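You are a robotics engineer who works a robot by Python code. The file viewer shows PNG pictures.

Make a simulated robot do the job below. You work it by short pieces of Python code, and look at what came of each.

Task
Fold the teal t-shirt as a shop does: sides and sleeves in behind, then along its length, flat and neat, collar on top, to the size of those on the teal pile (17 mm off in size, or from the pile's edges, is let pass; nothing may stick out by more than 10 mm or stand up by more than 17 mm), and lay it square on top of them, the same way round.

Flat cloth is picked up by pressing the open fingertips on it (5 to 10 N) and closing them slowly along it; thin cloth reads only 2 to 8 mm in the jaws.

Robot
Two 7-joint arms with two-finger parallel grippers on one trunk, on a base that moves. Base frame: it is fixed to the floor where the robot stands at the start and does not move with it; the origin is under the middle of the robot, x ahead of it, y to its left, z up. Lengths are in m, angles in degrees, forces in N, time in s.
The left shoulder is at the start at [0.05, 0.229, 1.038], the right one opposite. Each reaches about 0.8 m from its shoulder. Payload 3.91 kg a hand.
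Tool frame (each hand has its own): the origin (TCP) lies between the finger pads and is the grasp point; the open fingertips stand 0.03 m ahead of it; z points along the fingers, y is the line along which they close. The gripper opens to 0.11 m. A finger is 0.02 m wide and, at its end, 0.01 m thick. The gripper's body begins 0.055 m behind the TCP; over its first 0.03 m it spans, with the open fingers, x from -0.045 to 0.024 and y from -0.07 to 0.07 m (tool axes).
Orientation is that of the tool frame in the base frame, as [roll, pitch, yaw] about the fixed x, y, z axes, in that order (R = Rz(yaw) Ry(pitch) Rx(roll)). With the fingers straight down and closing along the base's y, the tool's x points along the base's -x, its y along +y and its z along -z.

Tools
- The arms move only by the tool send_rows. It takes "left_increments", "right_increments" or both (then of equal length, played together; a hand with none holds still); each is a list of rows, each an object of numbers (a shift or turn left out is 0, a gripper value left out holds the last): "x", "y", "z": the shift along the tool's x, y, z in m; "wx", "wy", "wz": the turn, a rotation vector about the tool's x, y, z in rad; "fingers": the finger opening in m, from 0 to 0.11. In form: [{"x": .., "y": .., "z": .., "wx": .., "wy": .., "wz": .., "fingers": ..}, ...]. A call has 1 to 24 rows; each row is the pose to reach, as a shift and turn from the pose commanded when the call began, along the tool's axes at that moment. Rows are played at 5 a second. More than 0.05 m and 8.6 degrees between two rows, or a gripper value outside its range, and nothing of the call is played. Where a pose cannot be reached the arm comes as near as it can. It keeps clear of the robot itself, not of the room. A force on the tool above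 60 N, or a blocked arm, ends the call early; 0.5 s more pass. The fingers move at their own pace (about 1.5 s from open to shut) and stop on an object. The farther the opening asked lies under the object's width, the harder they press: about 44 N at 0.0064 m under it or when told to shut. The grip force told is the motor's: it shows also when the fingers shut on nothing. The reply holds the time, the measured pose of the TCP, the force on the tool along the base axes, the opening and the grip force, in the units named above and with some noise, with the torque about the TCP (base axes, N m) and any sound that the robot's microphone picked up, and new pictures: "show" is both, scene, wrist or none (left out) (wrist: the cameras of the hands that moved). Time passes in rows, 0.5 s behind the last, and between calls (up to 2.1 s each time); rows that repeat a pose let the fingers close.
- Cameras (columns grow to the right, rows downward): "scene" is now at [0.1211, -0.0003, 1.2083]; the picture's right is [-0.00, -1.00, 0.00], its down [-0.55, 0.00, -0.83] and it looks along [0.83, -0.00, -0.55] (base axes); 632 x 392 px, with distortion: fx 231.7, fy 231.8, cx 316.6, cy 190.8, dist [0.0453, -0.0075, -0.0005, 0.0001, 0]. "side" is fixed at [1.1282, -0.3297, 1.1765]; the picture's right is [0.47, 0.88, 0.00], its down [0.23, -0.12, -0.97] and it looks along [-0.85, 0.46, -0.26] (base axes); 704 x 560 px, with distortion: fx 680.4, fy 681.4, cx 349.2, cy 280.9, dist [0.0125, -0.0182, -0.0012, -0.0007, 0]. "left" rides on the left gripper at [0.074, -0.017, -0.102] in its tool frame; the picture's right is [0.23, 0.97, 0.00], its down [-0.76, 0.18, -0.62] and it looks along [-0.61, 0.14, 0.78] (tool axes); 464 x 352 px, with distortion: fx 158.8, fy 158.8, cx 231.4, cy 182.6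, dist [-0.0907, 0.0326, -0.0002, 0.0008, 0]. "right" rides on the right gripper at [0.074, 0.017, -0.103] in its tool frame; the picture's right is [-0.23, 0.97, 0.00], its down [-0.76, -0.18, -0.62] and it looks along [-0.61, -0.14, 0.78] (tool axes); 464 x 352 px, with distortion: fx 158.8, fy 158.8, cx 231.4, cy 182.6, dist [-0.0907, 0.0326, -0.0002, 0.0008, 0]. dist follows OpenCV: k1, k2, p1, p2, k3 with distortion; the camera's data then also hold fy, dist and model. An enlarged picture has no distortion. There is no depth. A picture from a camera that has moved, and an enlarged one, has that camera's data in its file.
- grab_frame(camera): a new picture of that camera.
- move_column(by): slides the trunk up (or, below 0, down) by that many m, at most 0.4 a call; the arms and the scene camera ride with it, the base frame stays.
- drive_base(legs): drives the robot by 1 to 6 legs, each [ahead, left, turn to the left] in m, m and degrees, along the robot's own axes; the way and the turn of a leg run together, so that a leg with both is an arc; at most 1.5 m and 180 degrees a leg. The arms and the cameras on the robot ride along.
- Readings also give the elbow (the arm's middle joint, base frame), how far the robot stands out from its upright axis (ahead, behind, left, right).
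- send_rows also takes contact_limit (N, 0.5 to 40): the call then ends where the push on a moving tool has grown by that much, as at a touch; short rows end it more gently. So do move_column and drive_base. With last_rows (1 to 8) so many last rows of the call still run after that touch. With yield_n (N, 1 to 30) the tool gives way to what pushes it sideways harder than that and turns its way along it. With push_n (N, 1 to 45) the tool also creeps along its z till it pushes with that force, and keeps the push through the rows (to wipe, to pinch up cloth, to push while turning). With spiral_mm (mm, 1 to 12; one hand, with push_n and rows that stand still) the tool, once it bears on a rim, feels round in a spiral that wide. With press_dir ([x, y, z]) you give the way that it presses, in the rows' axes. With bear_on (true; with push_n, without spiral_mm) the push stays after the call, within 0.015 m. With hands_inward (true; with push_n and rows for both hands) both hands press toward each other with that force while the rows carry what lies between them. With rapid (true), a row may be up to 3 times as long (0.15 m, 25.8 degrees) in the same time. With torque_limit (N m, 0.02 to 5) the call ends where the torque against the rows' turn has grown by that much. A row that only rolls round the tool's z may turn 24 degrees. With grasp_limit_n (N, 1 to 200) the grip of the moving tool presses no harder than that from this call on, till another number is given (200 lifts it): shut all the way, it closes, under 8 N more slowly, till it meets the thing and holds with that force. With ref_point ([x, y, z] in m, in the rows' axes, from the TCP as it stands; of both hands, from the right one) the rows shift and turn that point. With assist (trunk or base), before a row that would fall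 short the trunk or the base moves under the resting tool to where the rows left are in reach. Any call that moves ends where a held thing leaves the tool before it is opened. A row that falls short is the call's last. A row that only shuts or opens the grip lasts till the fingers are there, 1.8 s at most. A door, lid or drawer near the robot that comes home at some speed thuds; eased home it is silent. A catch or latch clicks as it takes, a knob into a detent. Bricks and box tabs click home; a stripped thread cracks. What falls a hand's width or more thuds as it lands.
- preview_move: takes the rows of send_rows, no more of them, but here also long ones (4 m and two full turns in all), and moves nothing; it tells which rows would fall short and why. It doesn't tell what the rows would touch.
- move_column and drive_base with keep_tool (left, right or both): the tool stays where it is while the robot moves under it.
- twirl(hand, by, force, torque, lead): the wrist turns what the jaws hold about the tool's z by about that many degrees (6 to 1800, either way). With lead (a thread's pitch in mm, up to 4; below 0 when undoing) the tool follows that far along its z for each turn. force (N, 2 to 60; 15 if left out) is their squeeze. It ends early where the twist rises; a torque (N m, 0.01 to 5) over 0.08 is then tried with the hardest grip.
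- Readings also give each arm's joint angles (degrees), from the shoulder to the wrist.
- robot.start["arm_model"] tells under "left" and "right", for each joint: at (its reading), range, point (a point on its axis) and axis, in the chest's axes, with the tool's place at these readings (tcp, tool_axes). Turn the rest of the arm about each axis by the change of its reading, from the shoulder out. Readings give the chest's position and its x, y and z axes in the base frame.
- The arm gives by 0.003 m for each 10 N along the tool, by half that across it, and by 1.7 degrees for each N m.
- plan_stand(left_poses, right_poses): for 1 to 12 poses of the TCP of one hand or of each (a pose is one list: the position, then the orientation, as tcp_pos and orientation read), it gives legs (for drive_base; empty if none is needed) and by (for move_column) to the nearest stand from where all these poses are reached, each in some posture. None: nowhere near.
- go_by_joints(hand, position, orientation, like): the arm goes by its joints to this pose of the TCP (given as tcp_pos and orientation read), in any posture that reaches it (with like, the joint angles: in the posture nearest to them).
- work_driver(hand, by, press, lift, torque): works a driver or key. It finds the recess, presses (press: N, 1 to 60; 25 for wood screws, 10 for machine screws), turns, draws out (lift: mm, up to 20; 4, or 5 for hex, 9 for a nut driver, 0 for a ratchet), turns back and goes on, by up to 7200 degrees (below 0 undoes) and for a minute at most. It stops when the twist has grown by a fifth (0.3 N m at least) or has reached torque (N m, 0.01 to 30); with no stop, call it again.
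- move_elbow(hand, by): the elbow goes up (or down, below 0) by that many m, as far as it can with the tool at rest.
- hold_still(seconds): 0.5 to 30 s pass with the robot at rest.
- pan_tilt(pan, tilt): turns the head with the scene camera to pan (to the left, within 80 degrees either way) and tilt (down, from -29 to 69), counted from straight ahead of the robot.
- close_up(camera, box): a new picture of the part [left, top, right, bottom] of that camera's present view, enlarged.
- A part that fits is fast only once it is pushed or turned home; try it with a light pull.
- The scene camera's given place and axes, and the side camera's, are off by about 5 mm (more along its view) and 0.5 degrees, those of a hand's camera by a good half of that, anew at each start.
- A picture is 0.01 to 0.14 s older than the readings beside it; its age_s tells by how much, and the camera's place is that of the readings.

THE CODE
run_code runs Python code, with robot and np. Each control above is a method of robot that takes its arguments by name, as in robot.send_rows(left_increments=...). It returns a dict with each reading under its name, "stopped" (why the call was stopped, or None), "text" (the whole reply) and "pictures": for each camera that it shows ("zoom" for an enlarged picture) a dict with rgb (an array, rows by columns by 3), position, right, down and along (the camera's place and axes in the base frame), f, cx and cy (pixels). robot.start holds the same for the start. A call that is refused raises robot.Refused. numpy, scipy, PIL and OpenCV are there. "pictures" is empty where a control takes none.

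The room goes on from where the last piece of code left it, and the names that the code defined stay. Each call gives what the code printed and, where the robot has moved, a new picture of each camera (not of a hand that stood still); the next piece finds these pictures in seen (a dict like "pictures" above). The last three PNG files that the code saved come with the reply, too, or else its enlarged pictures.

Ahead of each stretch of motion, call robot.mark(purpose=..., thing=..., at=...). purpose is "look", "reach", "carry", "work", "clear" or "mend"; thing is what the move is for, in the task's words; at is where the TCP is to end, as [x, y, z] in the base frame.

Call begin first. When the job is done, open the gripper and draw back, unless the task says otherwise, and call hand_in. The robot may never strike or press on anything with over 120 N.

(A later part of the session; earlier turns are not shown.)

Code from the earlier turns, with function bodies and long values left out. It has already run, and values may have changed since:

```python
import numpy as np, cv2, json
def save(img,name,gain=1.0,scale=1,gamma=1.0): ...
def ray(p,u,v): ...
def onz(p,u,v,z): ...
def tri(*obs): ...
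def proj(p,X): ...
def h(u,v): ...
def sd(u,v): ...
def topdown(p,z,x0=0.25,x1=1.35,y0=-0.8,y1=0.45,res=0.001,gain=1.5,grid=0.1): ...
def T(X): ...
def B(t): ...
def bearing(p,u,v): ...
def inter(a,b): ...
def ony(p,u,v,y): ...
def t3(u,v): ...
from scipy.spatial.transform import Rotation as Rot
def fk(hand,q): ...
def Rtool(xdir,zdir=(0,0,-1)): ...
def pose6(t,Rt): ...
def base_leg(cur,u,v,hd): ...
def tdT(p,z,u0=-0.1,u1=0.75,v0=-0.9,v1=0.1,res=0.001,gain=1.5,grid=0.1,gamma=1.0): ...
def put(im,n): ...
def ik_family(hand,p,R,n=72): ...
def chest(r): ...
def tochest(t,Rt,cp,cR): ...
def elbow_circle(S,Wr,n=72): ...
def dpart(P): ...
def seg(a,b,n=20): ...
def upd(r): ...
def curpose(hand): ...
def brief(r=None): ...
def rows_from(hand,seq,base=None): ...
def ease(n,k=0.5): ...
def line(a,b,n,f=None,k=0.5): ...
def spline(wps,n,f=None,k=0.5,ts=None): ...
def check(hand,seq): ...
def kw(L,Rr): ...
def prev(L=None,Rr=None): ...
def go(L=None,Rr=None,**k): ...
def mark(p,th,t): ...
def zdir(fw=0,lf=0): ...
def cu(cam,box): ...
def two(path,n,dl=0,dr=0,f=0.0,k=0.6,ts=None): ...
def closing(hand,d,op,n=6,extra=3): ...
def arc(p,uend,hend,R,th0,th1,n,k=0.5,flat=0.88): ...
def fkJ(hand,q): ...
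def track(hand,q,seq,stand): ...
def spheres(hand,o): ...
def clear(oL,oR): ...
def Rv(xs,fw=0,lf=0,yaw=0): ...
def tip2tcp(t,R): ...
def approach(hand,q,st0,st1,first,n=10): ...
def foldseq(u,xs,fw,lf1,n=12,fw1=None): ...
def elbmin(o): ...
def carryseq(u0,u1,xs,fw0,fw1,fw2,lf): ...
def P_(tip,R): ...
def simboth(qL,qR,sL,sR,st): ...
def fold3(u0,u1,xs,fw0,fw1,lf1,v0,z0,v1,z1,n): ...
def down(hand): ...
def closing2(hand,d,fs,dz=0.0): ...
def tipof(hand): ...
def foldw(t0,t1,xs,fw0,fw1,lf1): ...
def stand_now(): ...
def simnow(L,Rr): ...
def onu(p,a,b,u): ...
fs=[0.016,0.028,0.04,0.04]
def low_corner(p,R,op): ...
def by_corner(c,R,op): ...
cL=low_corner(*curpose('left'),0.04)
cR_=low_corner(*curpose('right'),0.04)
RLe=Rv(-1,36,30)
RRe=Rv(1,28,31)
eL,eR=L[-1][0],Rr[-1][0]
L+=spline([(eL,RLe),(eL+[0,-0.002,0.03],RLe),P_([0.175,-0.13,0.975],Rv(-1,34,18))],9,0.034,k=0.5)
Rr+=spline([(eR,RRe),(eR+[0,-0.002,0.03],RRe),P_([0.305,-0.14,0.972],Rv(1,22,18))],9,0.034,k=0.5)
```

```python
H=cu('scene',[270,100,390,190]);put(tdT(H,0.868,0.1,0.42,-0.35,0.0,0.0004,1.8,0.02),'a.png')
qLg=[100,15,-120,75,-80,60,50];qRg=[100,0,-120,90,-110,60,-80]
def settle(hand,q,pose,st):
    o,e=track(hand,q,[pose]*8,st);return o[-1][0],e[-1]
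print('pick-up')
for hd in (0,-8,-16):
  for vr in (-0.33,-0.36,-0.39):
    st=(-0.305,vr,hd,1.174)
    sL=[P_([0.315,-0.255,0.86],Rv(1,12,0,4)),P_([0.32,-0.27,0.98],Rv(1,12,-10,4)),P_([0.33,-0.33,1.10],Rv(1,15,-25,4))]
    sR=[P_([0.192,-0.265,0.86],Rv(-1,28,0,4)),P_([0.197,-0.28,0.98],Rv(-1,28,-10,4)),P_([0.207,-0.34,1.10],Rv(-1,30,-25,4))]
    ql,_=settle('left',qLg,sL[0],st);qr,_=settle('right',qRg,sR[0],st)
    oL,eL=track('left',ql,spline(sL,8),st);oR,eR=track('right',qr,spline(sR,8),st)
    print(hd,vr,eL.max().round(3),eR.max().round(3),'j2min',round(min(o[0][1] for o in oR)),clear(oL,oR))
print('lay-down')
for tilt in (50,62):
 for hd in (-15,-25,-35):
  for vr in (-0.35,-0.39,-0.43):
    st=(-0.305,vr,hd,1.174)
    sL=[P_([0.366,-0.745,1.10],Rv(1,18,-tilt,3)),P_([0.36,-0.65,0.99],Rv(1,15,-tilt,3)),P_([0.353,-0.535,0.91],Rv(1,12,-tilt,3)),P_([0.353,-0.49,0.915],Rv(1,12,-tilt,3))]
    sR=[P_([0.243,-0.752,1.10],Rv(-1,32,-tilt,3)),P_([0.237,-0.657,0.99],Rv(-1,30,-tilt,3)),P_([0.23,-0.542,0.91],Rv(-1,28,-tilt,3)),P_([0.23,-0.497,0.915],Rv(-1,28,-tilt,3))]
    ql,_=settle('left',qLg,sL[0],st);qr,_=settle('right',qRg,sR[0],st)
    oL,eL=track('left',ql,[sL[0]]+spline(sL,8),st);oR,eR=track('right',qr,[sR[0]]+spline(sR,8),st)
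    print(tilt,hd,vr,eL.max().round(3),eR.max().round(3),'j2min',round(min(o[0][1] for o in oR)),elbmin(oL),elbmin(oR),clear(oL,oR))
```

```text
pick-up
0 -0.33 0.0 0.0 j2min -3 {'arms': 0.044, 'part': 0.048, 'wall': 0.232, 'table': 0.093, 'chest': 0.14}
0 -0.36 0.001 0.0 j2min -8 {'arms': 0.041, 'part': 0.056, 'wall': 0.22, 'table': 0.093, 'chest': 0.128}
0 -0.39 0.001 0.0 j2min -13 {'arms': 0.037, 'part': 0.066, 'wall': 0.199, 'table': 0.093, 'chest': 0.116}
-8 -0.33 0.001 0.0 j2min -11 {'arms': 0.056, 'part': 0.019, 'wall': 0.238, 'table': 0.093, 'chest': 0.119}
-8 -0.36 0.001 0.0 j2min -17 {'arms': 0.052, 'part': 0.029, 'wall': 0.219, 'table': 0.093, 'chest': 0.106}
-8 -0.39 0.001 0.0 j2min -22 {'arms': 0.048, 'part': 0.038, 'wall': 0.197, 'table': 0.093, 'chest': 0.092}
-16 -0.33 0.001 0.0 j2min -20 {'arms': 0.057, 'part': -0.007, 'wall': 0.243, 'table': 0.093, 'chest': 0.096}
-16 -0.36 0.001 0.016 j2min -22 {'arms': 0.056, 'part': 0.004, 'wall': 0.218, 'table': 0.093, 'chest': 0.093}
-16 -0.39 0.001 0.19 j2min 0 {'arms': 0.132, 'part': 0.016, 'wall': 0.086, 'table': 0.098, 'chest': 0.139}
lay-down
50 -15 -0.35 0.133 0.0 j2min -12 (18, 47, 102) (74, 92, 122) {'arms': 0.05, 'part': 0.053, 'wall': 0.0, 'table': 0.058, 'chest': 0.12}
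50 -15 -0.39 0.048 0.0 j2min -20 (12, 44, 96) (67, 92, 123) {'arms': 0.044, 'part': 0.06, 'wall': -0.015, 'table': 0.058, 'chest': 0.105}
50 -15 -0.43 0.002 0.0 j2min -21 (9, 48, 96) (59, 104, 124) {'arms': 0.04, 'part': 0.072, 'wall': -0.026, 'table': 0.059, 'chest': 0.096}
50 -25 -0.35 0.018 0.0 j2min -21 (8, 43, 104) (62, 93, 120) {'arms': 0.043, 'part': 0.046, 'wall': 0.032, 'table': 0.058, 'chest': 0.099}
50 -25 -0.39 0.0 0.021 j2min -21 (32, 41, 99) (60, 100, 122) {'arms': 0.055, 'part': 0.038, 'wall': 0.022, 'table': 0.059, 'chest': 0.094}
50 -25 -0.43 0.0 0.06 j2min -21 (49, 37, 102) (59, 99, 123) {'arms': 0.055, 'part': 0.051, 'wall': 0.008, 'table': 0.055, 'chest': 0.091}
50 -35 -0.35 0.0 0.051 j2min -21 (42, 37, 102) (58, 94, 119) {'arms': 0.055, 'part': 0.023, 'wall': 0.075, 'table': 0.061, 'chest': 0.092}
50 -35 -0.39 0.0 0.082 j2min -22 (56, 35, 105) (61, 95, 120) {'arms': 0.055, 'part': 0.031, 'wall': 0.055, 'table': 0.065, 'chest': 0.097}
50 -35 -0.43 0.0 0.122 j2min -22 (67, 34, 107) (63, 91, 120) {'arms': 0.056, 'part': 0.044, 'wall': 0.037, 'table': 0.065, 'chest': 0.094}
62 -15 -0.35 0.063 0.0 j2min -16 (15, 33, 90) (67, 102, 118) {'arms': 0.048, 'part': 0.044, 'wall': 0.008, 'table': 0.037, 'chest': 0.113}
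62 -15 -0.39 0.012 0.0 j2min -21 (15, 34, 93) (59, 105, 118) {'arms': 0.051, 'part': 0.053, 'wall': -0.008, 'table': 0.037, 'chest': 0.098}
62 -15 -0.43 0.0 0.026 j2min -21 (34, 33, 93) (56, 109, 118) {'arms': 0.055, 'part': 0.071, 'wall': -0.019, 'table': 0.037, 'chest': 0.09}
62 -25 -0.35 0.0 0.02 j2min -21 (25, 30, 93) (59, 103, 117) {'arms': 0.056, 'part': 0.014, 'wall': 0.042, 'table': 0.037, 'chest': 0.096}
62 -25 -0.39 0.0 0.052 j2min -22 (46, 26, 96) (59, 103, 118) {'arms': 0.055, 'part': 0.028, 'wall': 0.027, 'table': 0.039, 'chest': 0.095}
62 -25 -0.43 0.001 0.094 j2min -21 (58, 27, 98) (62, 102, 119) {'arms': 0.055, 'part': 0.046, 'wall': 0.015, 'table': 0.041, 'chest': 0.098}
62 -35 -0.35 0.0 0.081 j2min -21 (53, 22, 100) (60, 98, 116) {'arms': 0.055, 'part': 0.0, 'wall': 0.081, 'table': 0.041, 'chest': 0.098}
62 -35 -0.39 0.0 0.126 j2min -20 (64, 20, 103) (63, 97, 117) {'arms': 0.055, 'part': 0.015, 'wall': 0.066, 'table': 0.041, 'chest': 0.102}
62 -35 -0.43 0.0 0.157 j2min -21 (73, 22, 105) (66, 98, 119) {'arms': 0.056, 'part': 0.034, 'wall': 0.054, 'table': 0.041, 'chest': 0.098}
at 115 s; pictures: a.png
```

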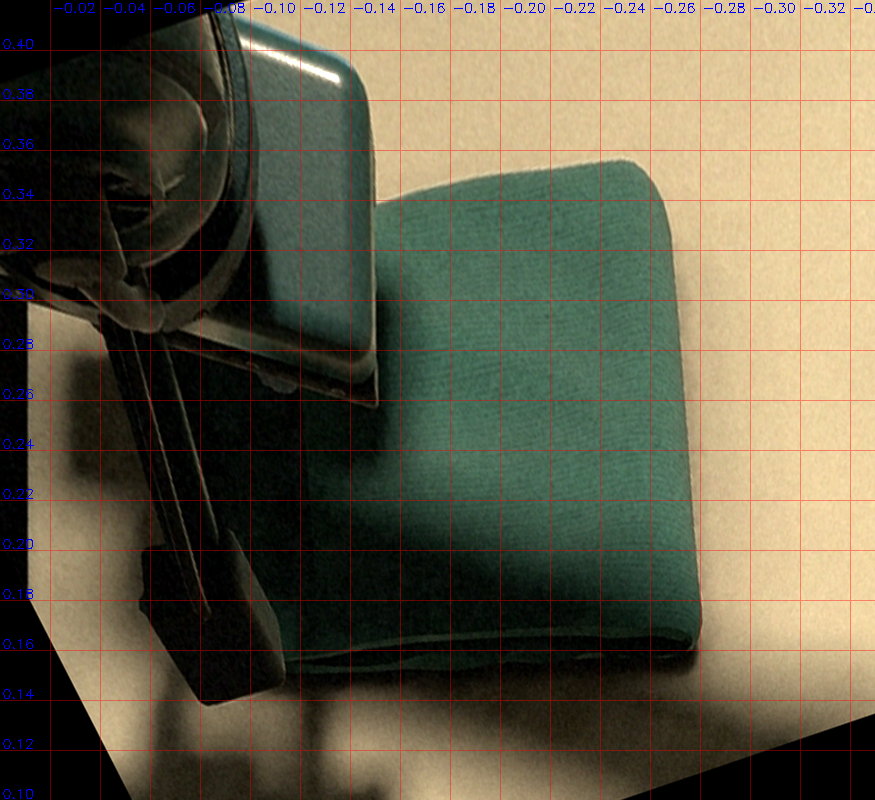

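```python
def layseqs(fwL,fwR,t0,t1,vt=-0.745):
    sL=[P_([0.366,vt,1.10],Rv(1,fwL,-t0,3)),P_([0.36,-0.65,0.99],Rv(1,fwL,-(t0+t1)/2,3)),P_([0.353,-0.535,0.91],Rv(1,fwL,-t1,3)),P_([0.353,-0.505,0.915],Rv(1,fwL,-t1,3))]
    sR=[P_([0.243,vt-0.007,1.10],Rv(-1,fwR,-t0,3)),P_([0.237,-0.657,0.99],Rv(-1,fwR,-(t0+t1)/2,3)),P_([0.23,-0.542,0.91],Rv(-1,fwR,-t1,3)),P_([0.23,-0.512,0.915],Rv(-1,fwR,-t1,3))]
    return sL,sR
for fwL,fwR in ((20,30),(26,34)):
 for t0,t1 in ((55,42),(65,45)):
  for hd,vr in ((-20,-0.35),(-20,-0.37),(-24,-0.33),(-24,-0.35),(-24,-0.37),(-28,-0.33),(-28,-0.35)):
    st=(-0.305,vr,hd,1.174);sL,sR=layseqs(fwL,fwR,t0,t1)
    ql,_=settle('left',qLg,sL[0],st);qr,_=settle('right',qRg,sR[0],st)
    oL,eL=track('left',ql,[sL[0]]+spline(sL,8),st);oR,eR=track('right',qr,[sR[0]]+spline(sR,8),st)
    print(fwL,t0,t1,hd,vr,eL.max().round(3),eR.max().round(3),'j2min',round(min(o[0][1] for o in oR)),elbmin(oL),elbmin(oR),clear(oL,oR))
```

```text
20 55 42 -20 -0.35 0.031 0.001 j2min -11 (15, 38, 97) (77, 84, 119) {'arms': 0.045, 'part': 0.078, 'wall': 0.025, 'table': 0.064, 'chest': 0.117}
20 55 42 -20 -0.37 0.01 0.0 j2min -14 (15, 39, 94) (74, 85, 120) {'arms': 0.046, 'part': 0.066, 'wall': 0.016, 'table': 0.064, 'chest': 0.118}
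20 55 42 -24 -0.33 0.029 0.0 j2min -13 (15, 38, 93) (75, 81, 118) {'arms': 0.045, 'part': 0.054, 'wall': 0.049, 'table': 0.064, 'chest': 0.121}
20 55 42 -24 -0.35 0.005 0.0 j2min -16 (15, 37, 100) (72, 82, 119) {'arms': 0.044, 'part': 0.076, 'wall': 0.039, 'table': 0.064, 'chest': 0.113}
20 55 42 -24 -0.37 0.0 0.0 j2min -20 (28, 35, 100) (70, 82, 119) {'arms': 0.047, 'part': 0.078, 'wall': 0.032, 'table': 0.064, 'chest': 0.105}
20 55 42 -28 -0.33 0.001 0.0 j2min -18 (10, 38, 100) (70, 78, 118) {'arms': 0.043, 'part': 0.07, 'wall': 0.065, 'table': 0.064, 'chest': 0.107}
20 55 42 -28 -0.35 0.0 0.0 j2min -22 (31, 34, 100) (68, 79, 118) {'arms': 0.047, 'part': 0.07, 'wall': 0.055, 'table': 0.064, 'chest': 0.099}
20 65 45 -20 -0.35 0.009 0.001 j2min -11 (15, 28, 97) (75, 88, 117) {'arms': 0.046, 'part': 0.074, 'wall': 0.034, 'table': 0.055, 'chest': 0.118}
20 65 45 -20 -0.37 0.0 0.0 j2min -14 (26, 27, 96) (73, 89, 117) {'arms': 0.047, 'part': 0.073, 'wall': 0.026, 'table': 0.055, 'chest': 0.118}
20 65 45 -24 -0.33 0.215 0.0 j2min -12 (6, 41, 90) (73, 86, 114) {'arms': 0.012, 'part': 0.268, 'wall': 0.051, 'table': 0.065, 'chest': 0.112}
20 65 45 -24 -0.35 0.0 0.0 j2min -16 (29, 25, 99) (71, 86, 116) {'arms': 0.047, 'part': 0.071, 'wall': 0.048, 'table': 0.055, 'chest': 0.113}
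20 65 45 -24 -0.37 0.0 0.0 j2min -20 (40, 22, 98) (68, 86, 117) {'arms': 0.047, 'part': 0.07, 'wall': 0.042, 'table': 0.055, 'chest': 0.104}
20 65 45 -28 -0.33 0.0 0.0 j2min -17 (32, 23, 99) (69, 84, 114) {'arms': 0.047, 'part': 0.064, 'wall': 0.064, 'table': 0.055, 'chest': 0.11}
20 65 45 -28 -0.35 0.0 0.0 j2min -21 (42, 21, 100) (66, 84, 115) {'arms': 0.046, 'part': 0.065, 'wall': 0.058, 'table': 0.055, 'chest': 0.101}
26 55 42 -20 -0.35 0.019 0.0 j2min -8 (11, 35, 93) (81, 85, 119) {'arms': 0.037, 'part': 0.061, 'wall': 0.01, 'table': 0.061, 'chest': 0.106}
26 55 42 -20 -0.37 0.001 0.0 j2min -12 (20, 33, 99) (78, 85, 119) {'arms': 0.037, 'part': 0.085, 'wall': 0.004, 'table': 0.061, 'chest': 0.118}
26 55 42 -24 -0.33 0.012 0.0 j2min -10 (15, 34, 96) (79, 81, 118) {'arms': 0.037, 'part': 0.067, 'wall': 0.034, 'table': 0.061, 'chest': 0.116}
26 55 42 -24 -0.35 0.0 0.0 j2min -14 (23, 32, 101) (76, 81, 119) {'arms': 0.037, 'part': 0.078, 'wall': 0.027, 'table': 0.061, 'chest': 0.119}
26 55 42 -24 -0.37 0.001 0.0 j2min -17 (37, 29, 102) (74, 82, 119) {'arms': 0.037, 'part': 0.079, 'wall': 0.016, 'table': 0.061, 'chest': 0.111}
26 55 42 -28 -0.33 0.0 0.0 j2min -16 (26, 31, 102) (74, 78, 118) {'arms': 0.037, 'part': 0.072, 'wall': 0.051, 'table': 0.061, 'chest': 0.114}
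26 55 42 -28 -0.35 0.0 0.001 j2min -19 (38, 29, 103) (72, 79, 118) {'arms': 0.037, 'part': 0.072, 'wall': 0.04, 'table': 0.061, 'chest': 0.106}
26 65 45 -20 -0.35 0.0 0.0 j2min -9 (20, 23, 98) (79, 88, 117) {'arms': 0.037, 'part': 0.078, 'wall': 0.021, 'table': 0.052, 'chest': 0.118}
26 65 45 -20 -0.37 0.0 0.0 j2min -12 (35, 19, 99) (77, 89, 117) {'arms': 0.037, 'part': 0.078, 'wall': 0.013, 'table': 0.052, 'chest': 0.124}
26 65 45 -24 -0.33 0.001 0.0 j2min -11 (23, 21, 98) (77, 84, 116) {'arms': 0.037, 'part': 0.068, 'wall': 0.044, 'table': 0.052, 'chest': 0.127}
26 65 45 -24 -0.35 0.0 0.0 j2min -14 (37, 18, 100) (75, 85, 116) {'arms': 0.037, 'part': 0.071, 'wall': 0.035, 'table': 0.052, 'chest': 0.119}
26 65 45 -24 -0.37 0.001 0.0 j2min -17 (46, 17, 101) (72, 86, 117) {'arms': 0.037, 'part': 0.072, 'wall': 0.026, 'table': 0.052, 'chest': 0.111}
26 65 45 -28 -0.33 0.0 0.0 j2min -16 (38, 20, 100) (73, 81, 116) {'arms': 0.037, 'part': 0.065, 'wall': 0.058, 'table': 0.052, 'chest': 0.114}
26 65 45 -28 -0.35 0.0 0.0 j2min -19 (47, 20, 102) (71, 82, 116) {'arms': 0.037, 'part': 0.065, 'wall': 0.049, 'table': 0.052, 'chest': 0.106}
at 115 s; pictures: none, as the robot has not moved
```

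```python
mark('reach','folded teal t-shirt: its fold edge',[0.305,-0.258,0.89])
r=upd(robot.drive_base(legs=[[0,0,-20.0]]));brief()
RLf=Rv(1,21,0,4);RRn=Rv(-1,31,0,4)
def Ryaw(yaw,fw=0,lf=0):
    return Rot.from_euler('x',lf,degrees=True).as_matrix()@Rot.from_euler('y',-fw,degrees=True).as_matrix()@Rtool([np.cos(np.radians(yaw)),np.sin(np.radians(yaw)),0])
hL=P_([0.312,-0.262,0.915],RLf);hR=P_([0.186,-0.272,0.915],RRn)
wl=[curpose('left'),([0.225,-0.245,1.0],Ryaw(-140,22,6)),([0.265,-0.215,0.99],Ryaw(-85,18,0)),([0.30,-0.235,0.97],Ryaw(-30,20,0)),hL]
wr=[curpose('right'),([0.295,-0.46,1.0],Ryaw(30,16,3)),([0.225,-0.475,0.99],Ryaw(95,22,0)),([0.175,-0.385,0.97],Ryaw(158,29,0)),hR]
sL=spline(wl,30,0.04,k=0.25,ts=[0,1,2,3,4]);sR=spline(wr,30,0.04,k=0.25,ts=[0,1,2,3,4])
simnow(sL,sR);print(check('left',sL),check('right',sR));prev(sL[:24],sR[:24])
```

```text
t 116.7 stopped None base [-0.307 -0.35 ] -1.1 chest z 1.1745 out [0.66, 0.3, 0.37, 0.32]
  left [ 0.2021 -0.3079  0.998 ] z [ 0.61  0.05 -0.79] x [-0.72  0.44 -0.53] F [0.1 0.1 0.3] gap 0.0343 0.1 elb [ 0.035 -0.047  1.265] [109.2, 17.9, -116.1, 107.4, -117.9, 70.6, -106.3]
  right [ 0.3256 -0.3629  0.9978] z [ 0.45  0.14 -0.88] x [ 0.83 -0.42  0.36] F [ 0.1 -0.6 -0.4] gap 0.0343 0.1 elb [ 0.042 -0.602  1.241] [104.0, 7.0, -116.9, 65.5, -85.5, 51.8, 83.1]
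err 0.0 0.001 {'arms': 0.045, 'part': 0.042, 'wall': 0.064, 'table': 0.12, 'chest': 0.134}
  qL [  89.   20.  -99.   74. -107.   71.   64.] elb [ 0.05 -0.04  1.17]  qR [ 109.   -6. -123.   92. -106.   57.  -78.] elb [ 0.03 -0.53  1.26]
(np.float64(0.0085), np.float64(8.9)) (np.float64(0.0191), np.float64(10.1))
[(np.float64(0.0085), np.float64(8.9)), (np.float64(0.0191), np.float64(10.1))] left hand would fall short: row 23, 24 (row 23: joint 3, 7 at its end (1 is at the shoulder); short by 0.002 m and 125.0 degrees; another posture of the arm reaches the last pose; with assist the robot looks for a place from which the rows are in reach)
right hand would fall short: row 22, 23, 24 (row 22: joint 5, 7 at its end (1 is at the shoulder); short by 0.005 m and 77.0 degrees; the last pose is in reach with the trunk moved by -0.2 m; with assist the robot looks for a place from which the rows are in reach)
at 117 s; pictures: scene, right, left, side
```

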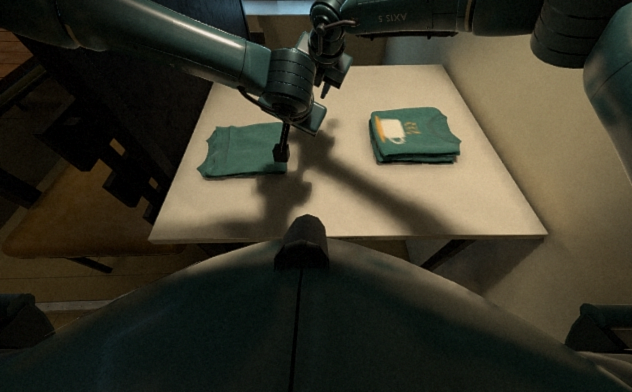

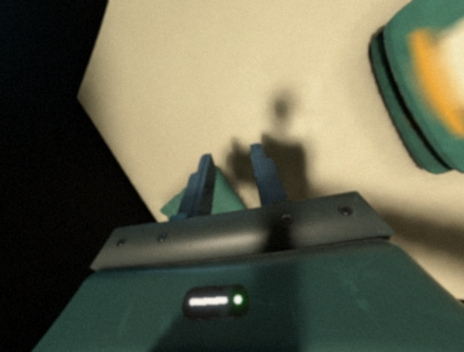

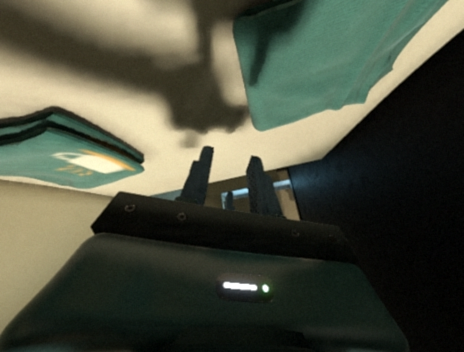

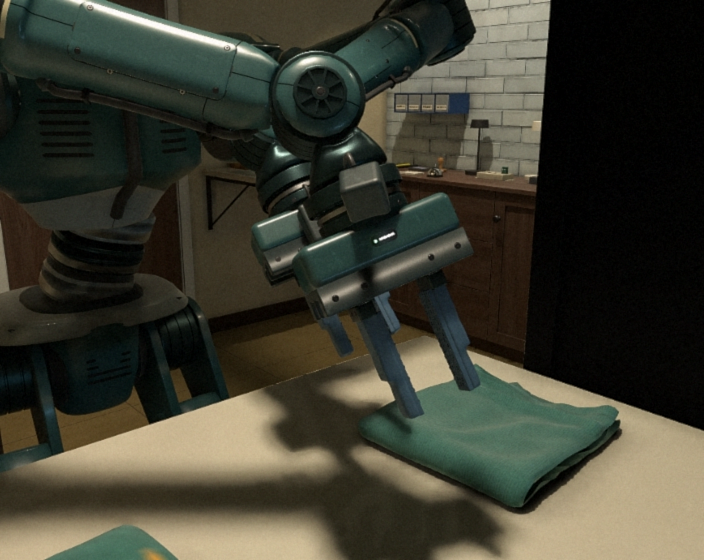

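```python
sL=spline(wl,36,0.04,k=0.2,ts=[0,1,2,3,4]);sR=spline(wr,36,0.04,k=0.2,ts=[0,1,2,3,4])
prev(sL[:18],sR[:18]);go(sL[:18],sR[:18])
H=cu('scene',[185,110,310,190]);put(tdT(H,0.868,0.1,0.42,-0.35,0.0,0.0004,1.8,0.02),'a.png')
save(cu('side',[340,340,640,530])['rgb'],'c.png',2.0,2,0.7)
prev(sL[18:],sR[18:])
```

```text
[(np.float64(0.0073), np.float64(7.3)), (np.float64(0.0126), np.float64(8.2))] every row is in reach
t 120.7 stopped None base [-0.307 -0.35 ] -1.1 chest z 1.1739 out [0.61, 0.3, 0.44, 0.43]
  left [ 0.2655 -0.2157  0.9901] z [ 0.31  0.   -0.95] x [ 0.09 -1.    0.03] F [-0.4  0.7  0. ] gap 0.0403 0.1 elb [0.023 0.02  1.206] [97.5, 31.2, -101.5, 87.2, -98.8, 73.1, -25.6]
  right [ 0.2248 -0.4754  0.9902] z [ 0.38 -0.   -0.93] x [-0.09  1.   -0.03] F [ 0.4 -0.6 -0.4] gap 0.0403 0.2 elb [ 0.003 -0.714  1.268] [111.6, 28.5, -119.7, 99.2, -95.8, 60.2, -23.9]
  > left joints allow a turn about the tool's z of: [140.0, -200.0]
  > right joints allow a turn about the tool's z of: [200.0, -140.0]
[(np.float64(0.0066), np.float64(6.8)), (np.float64(0.0156), np.float64(7.8))] every row is in reach
at 121 s; pictures: scene, right, left, side, a.png, c.png
```

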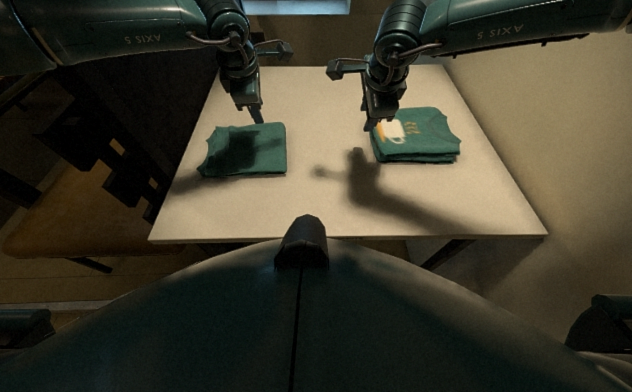

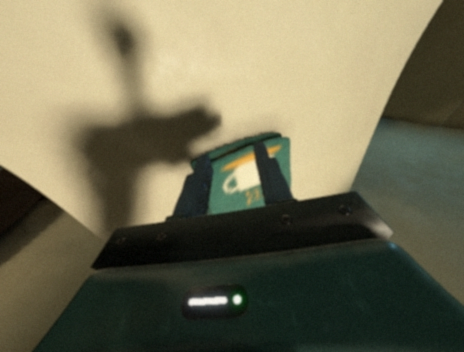

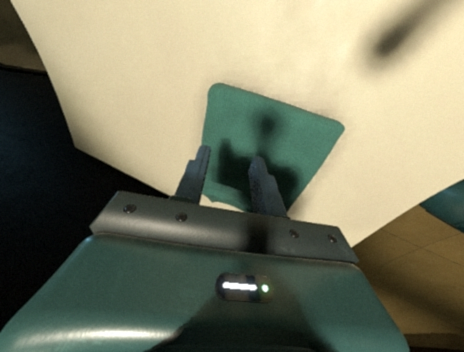

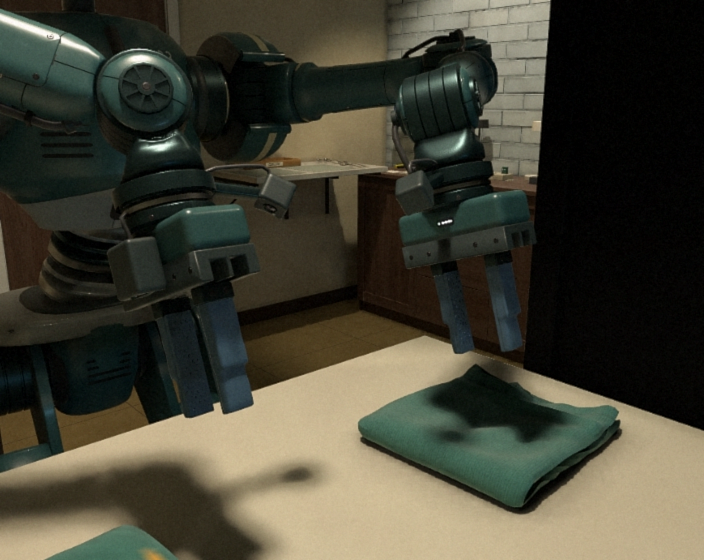

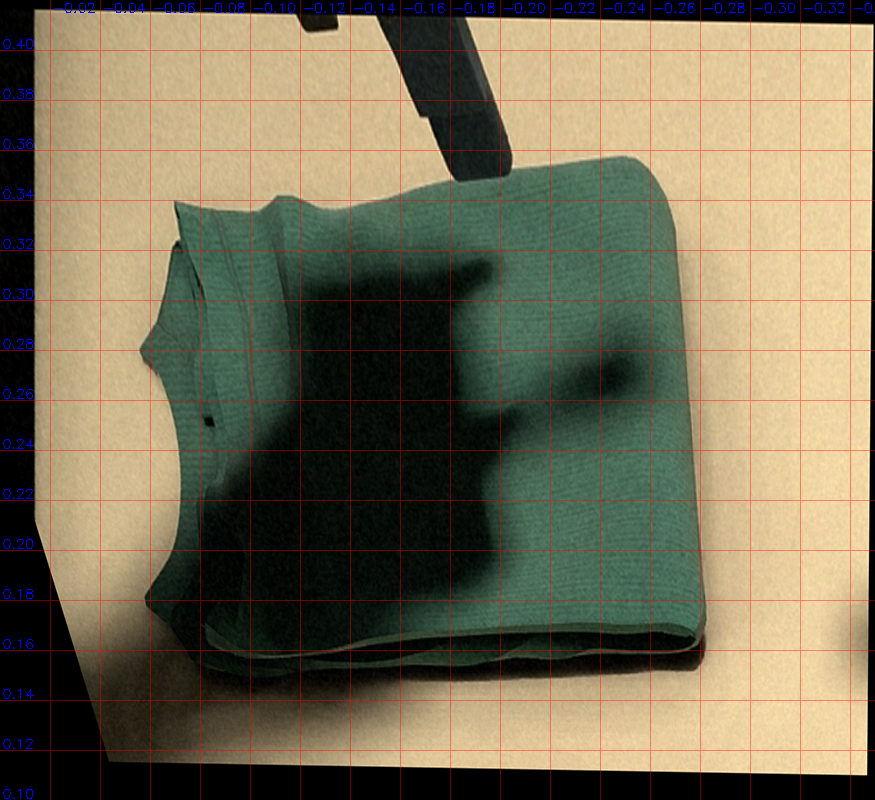

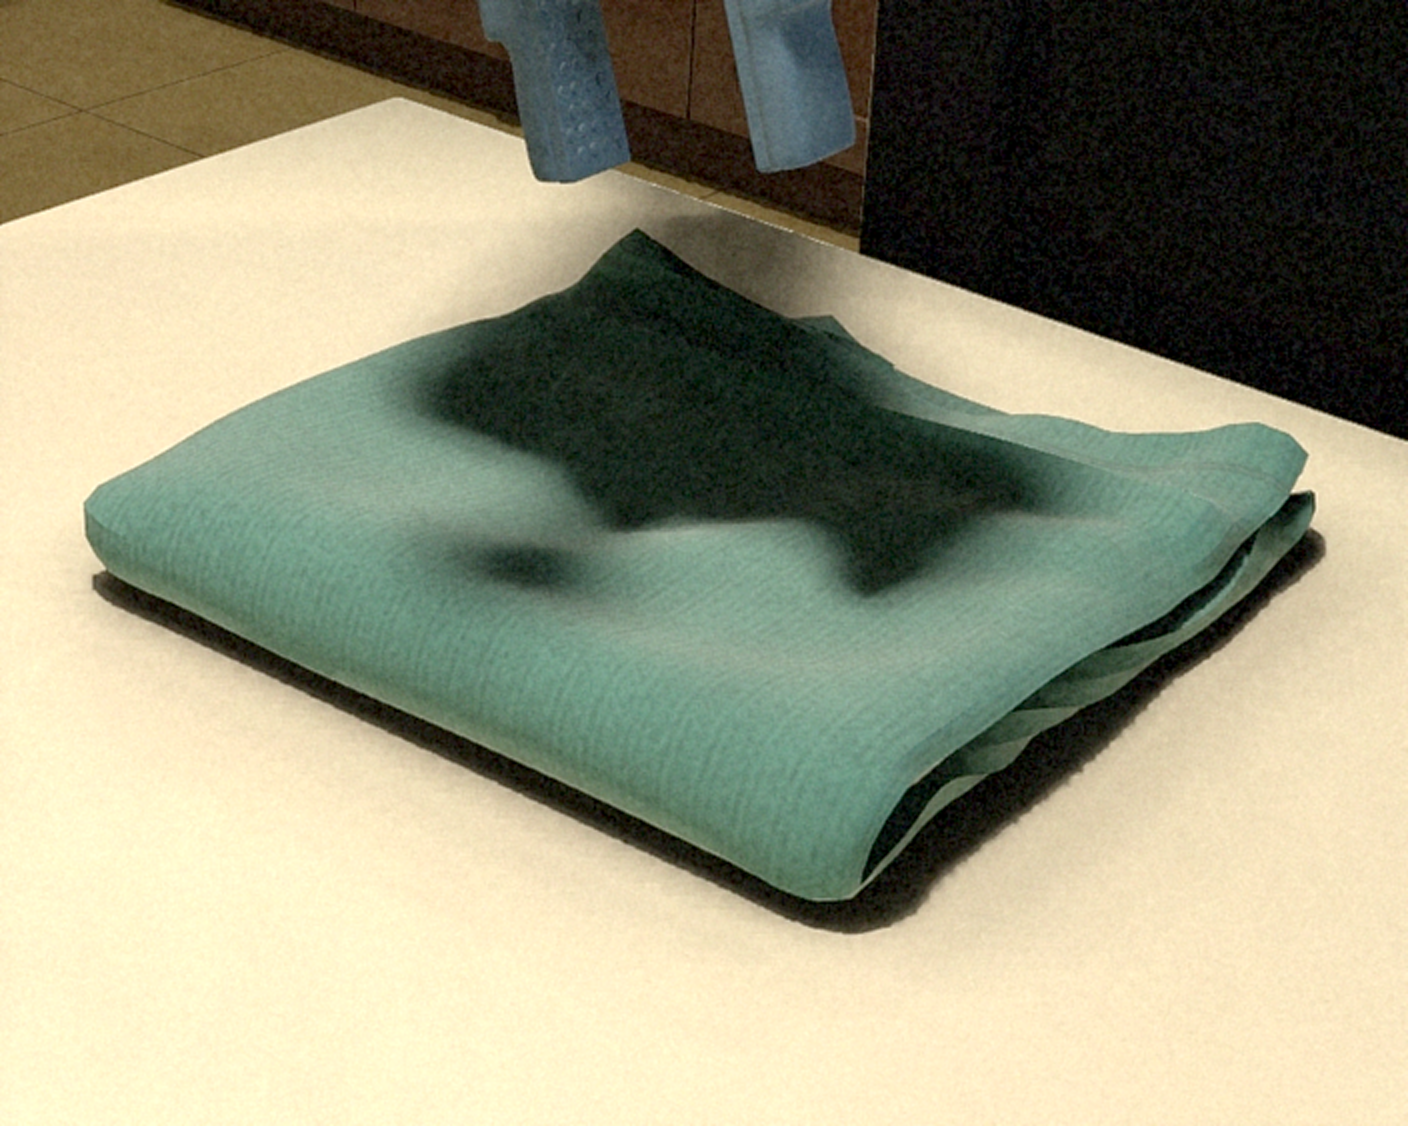

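```python
PK=cu('left',[170,60,370,220])
go(sL[18:],sR[18:])
a=tdT(cu('left',[100,40,360,230]),0.864,0.12,0.38,-0.34,-0.18,0.0003,1.8,0.02,0.8)
b=tdT(cu('right',[100,40,360,230]),0.862,0.12,0.38,-0.34,-0.18,0.0003,1.8,0.02,0.8)
put(np.hstack([a,b]),'b.png')
put(tdT(PK,0.866,0.12,0.38,-0.32,-0.03,0.0004,1.6,0.02),'a.png')
save(cu('side',[320,340,640,540])['rgb'],'c.png',2.0,2,0.7)
```

```text
t 124.8 stopped None base [-0.307 -0.35 ] -1.1 chest z 1.1748 out [0.66, 0.3, 0.38, 0.3]
  left [ 0.3001 -0.2629  0.9423] z [ 0.36  0.03 -0.93] x [0.93 0.06 0.36] F [0.  0.5 0.8] gap 0.0403 0.0 elb [ 0.047 -0.037  1.168] [89.3, 20.1, -99.2, 74.3, -107.2, 70.7, 63.6]
  right [ 0.1716 -0.272   0.941 ] z [ 0.51  0.04 -0.86] x [-0.86 -0.05 -0.51] F [ 0.  -0.8 -0.4] gap 0.0403 0.0 elb [ 0.035 -0.532  1.261] [108.3, -6.2, -122.2, 91.6, -106.1, 58.0, -77.9]
  > left joints allow a turn about the tool's z of: [230.0, -110.0]
  > right joints allow a turn about the tool's z of: [130.0, -90.0]
at 125 s; pictures: scene, right, left, side, b.png, a.png, c.png
```

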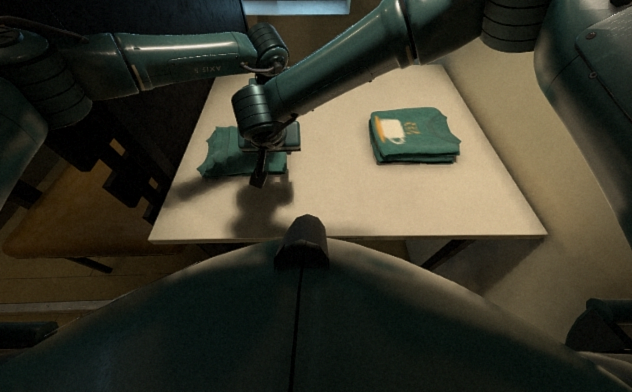

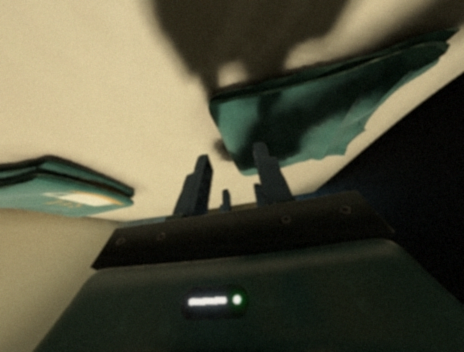

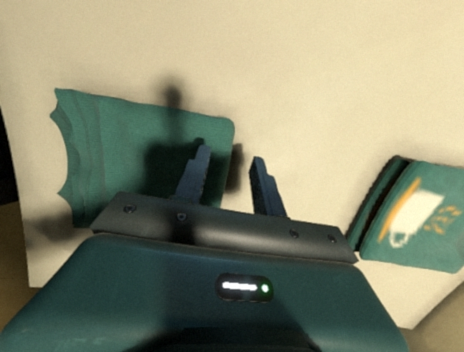

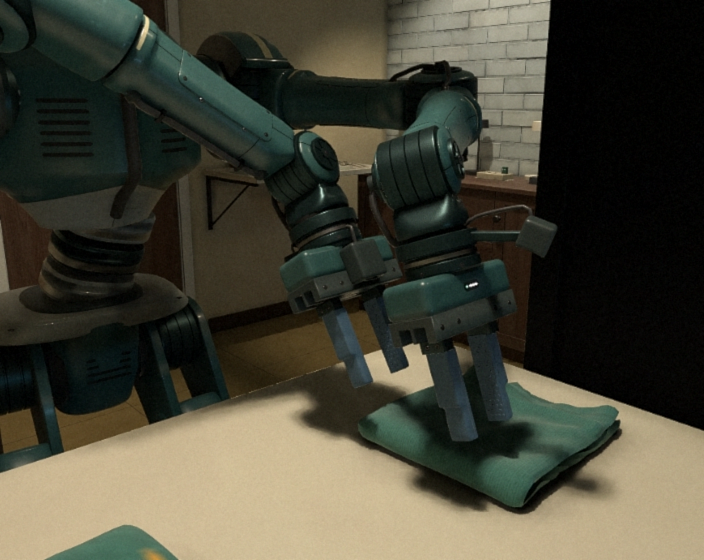

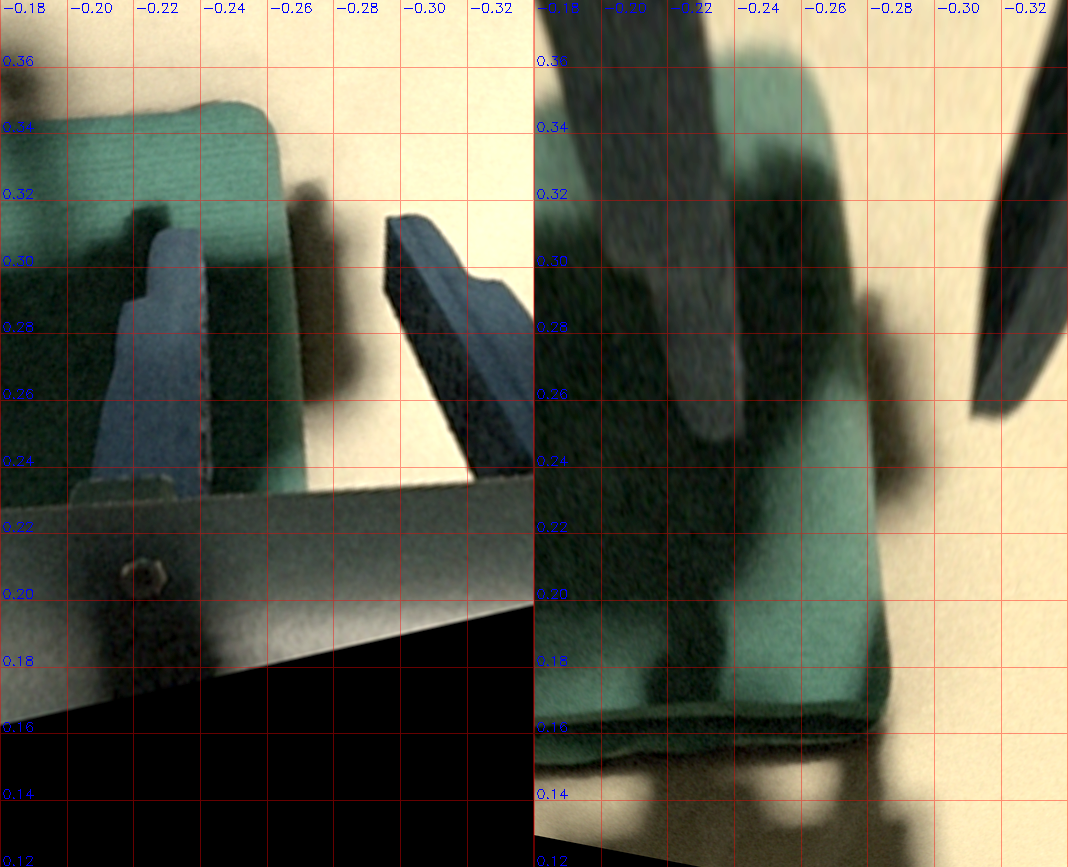

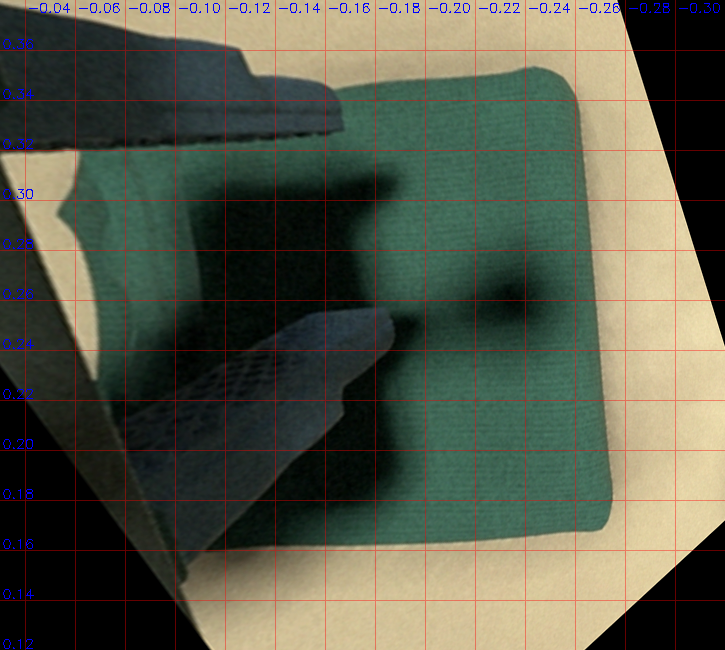

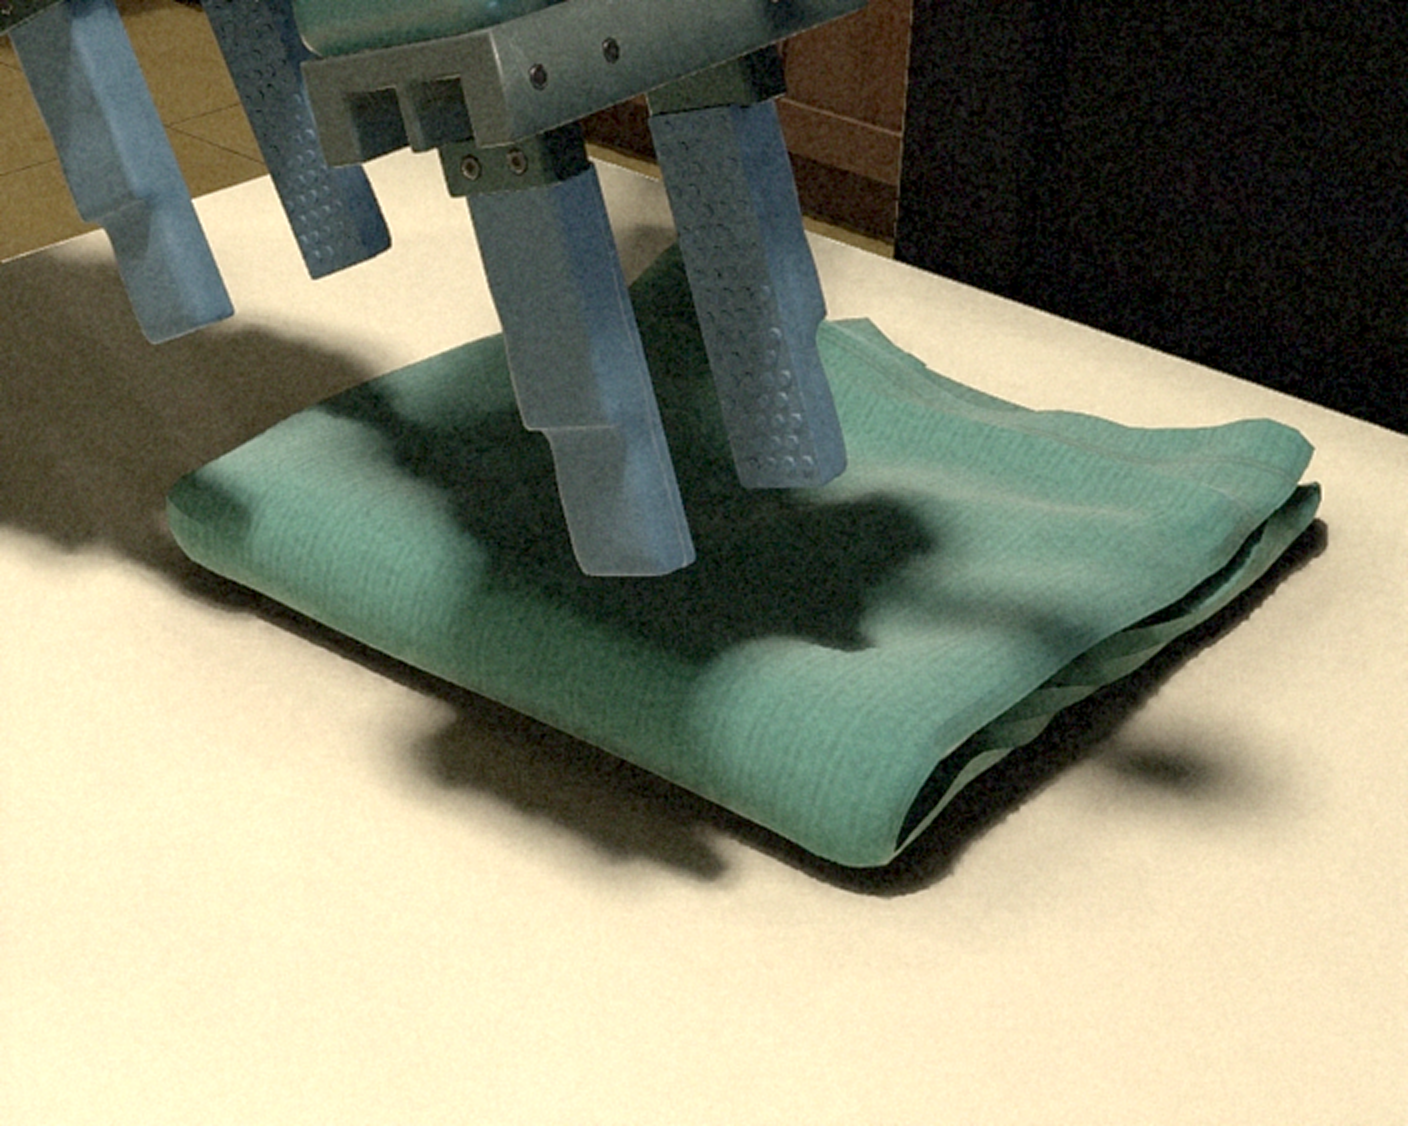

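```python
RLg=Rv(1,21,5,4);RRg=Rv(-1,31,5,4)
L=spline([curpose('left'),P_([0.316,-0.260,0.893],RLg),P_([0.317,-0.260,0.872],RLg)],6,0.04,k=0.7);Rr=spline([curpose('right'),P_([0.193,-0.279,0.89],RRg),P_([0.194,-0.280,0.869],RRg)],6,0.04,k=0.7)
simnow(L,Rr);prev(L,Rr);go(L,Rr)
r=upd(robot.send_rows(left_increments=[{}]*6,push_n=6,press_dir=down('left')))
r=upd(robot.send_rows(right_increments=[{}]*6,push_n=6,press_dir=down('right')));brief();print(tipof('left'),tipof('right'))
save(cu('left',[150,90,310,210])['rgb'],'a.png',2.0,2,0.6);save(cu('right',[150,90,310,210])['rgb'],'b.png',2.2,2,0.6)
save(cu('side',[320,360,600,540])['rgb'],'c.png',2.2,2,0.6)
```

```text
err 0.0 0.001 {'arms': 0.047, 'part': 0.043, 'wall': 0.228, 'table': 0.075, 'chest': 0.136}
  qL [  86.   16. -103.   68. -110.   70.   63.] elb [ 0.05 -0.06  1.15]  qR [ 103.   -4. -126.   92. -115.   51.  -72.] elb [ 0.04 -0.55  1.23]
[(np.float64(0.0096), np.float64(2.1)), (np.float64(0.0109), np.float64(1.9))] every row is in reach
t 126.4 stopped None base [-0.307 -0.35 ] -1.1 chest z 1.1748 out [0.66, 0.3, 0.36, 0.3]
  left [ 0.3062 -0.2633  0.9003] z [ 0.35  0.1  -0.93] x [0.93 0.04 0.36] F [0.3 0.4 0.4] gap 0.0403 0.0 elb [ 0.051 -0.059  1.148] [85.8, 15.7, -102.2, 68.2, -110.3, 69.8, 63.4]
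  right [ 0.1792 -0.2844  0.8949] z [ 0.5   0.11 -0.86] x [-0.86 -0.02 -0.51] F [ 0.2 -0.8 -0.3] gap 0.0403 0.2 elb [ 0.044 -0.548  1.23 ] [102.5, -3.3, -125.9, 91.7, -115.1, 51.2, -73.0]
  > left joints allow a turn about the tool's z of: [230.0, -110.0]
  > right joints allow a turn about the tool's z of: [160.0, -110.0]
t 129.5 stopped None base [-0.307 -0.35 ] -1.1 chest z 1.1748 out [0.66, 0.3, 0.36, 0.3]
  left [ 0.3068 -0.2635  0.8908] z [ 0.35  0.1  -0.93] x [0.93 0.04 0.36] F [0.1 0.8 2.2] gap 0.0403 0.2 elb [ 0.051 -0.062  1.143] [84.8, 15.3, -102.5, 67.2, -110.9, 68.8, 63.4]
  right [ 0.179  -0.2844  0.8828] z [ 0.51  0.11 -0.85] x [-0.86 -0.02 -0.51] F [-0.2 -1.7  4.4] gap 0.0403 0.1 elb [ 0.045 -0.547  1.221] [100.9, -3.8, -126.8, 90.8, -117.0, 50.7, -71.8]
  > right joints allow a turn about the tool's z of: [290.0, -110.0]
[ 0.31740509 -0.26041382  0.86289916] [ 0.19418432 -0.28098755  0.85716771]
at 130 s; pictures: scene, right, left, side, a.png, b.png, c.png
```

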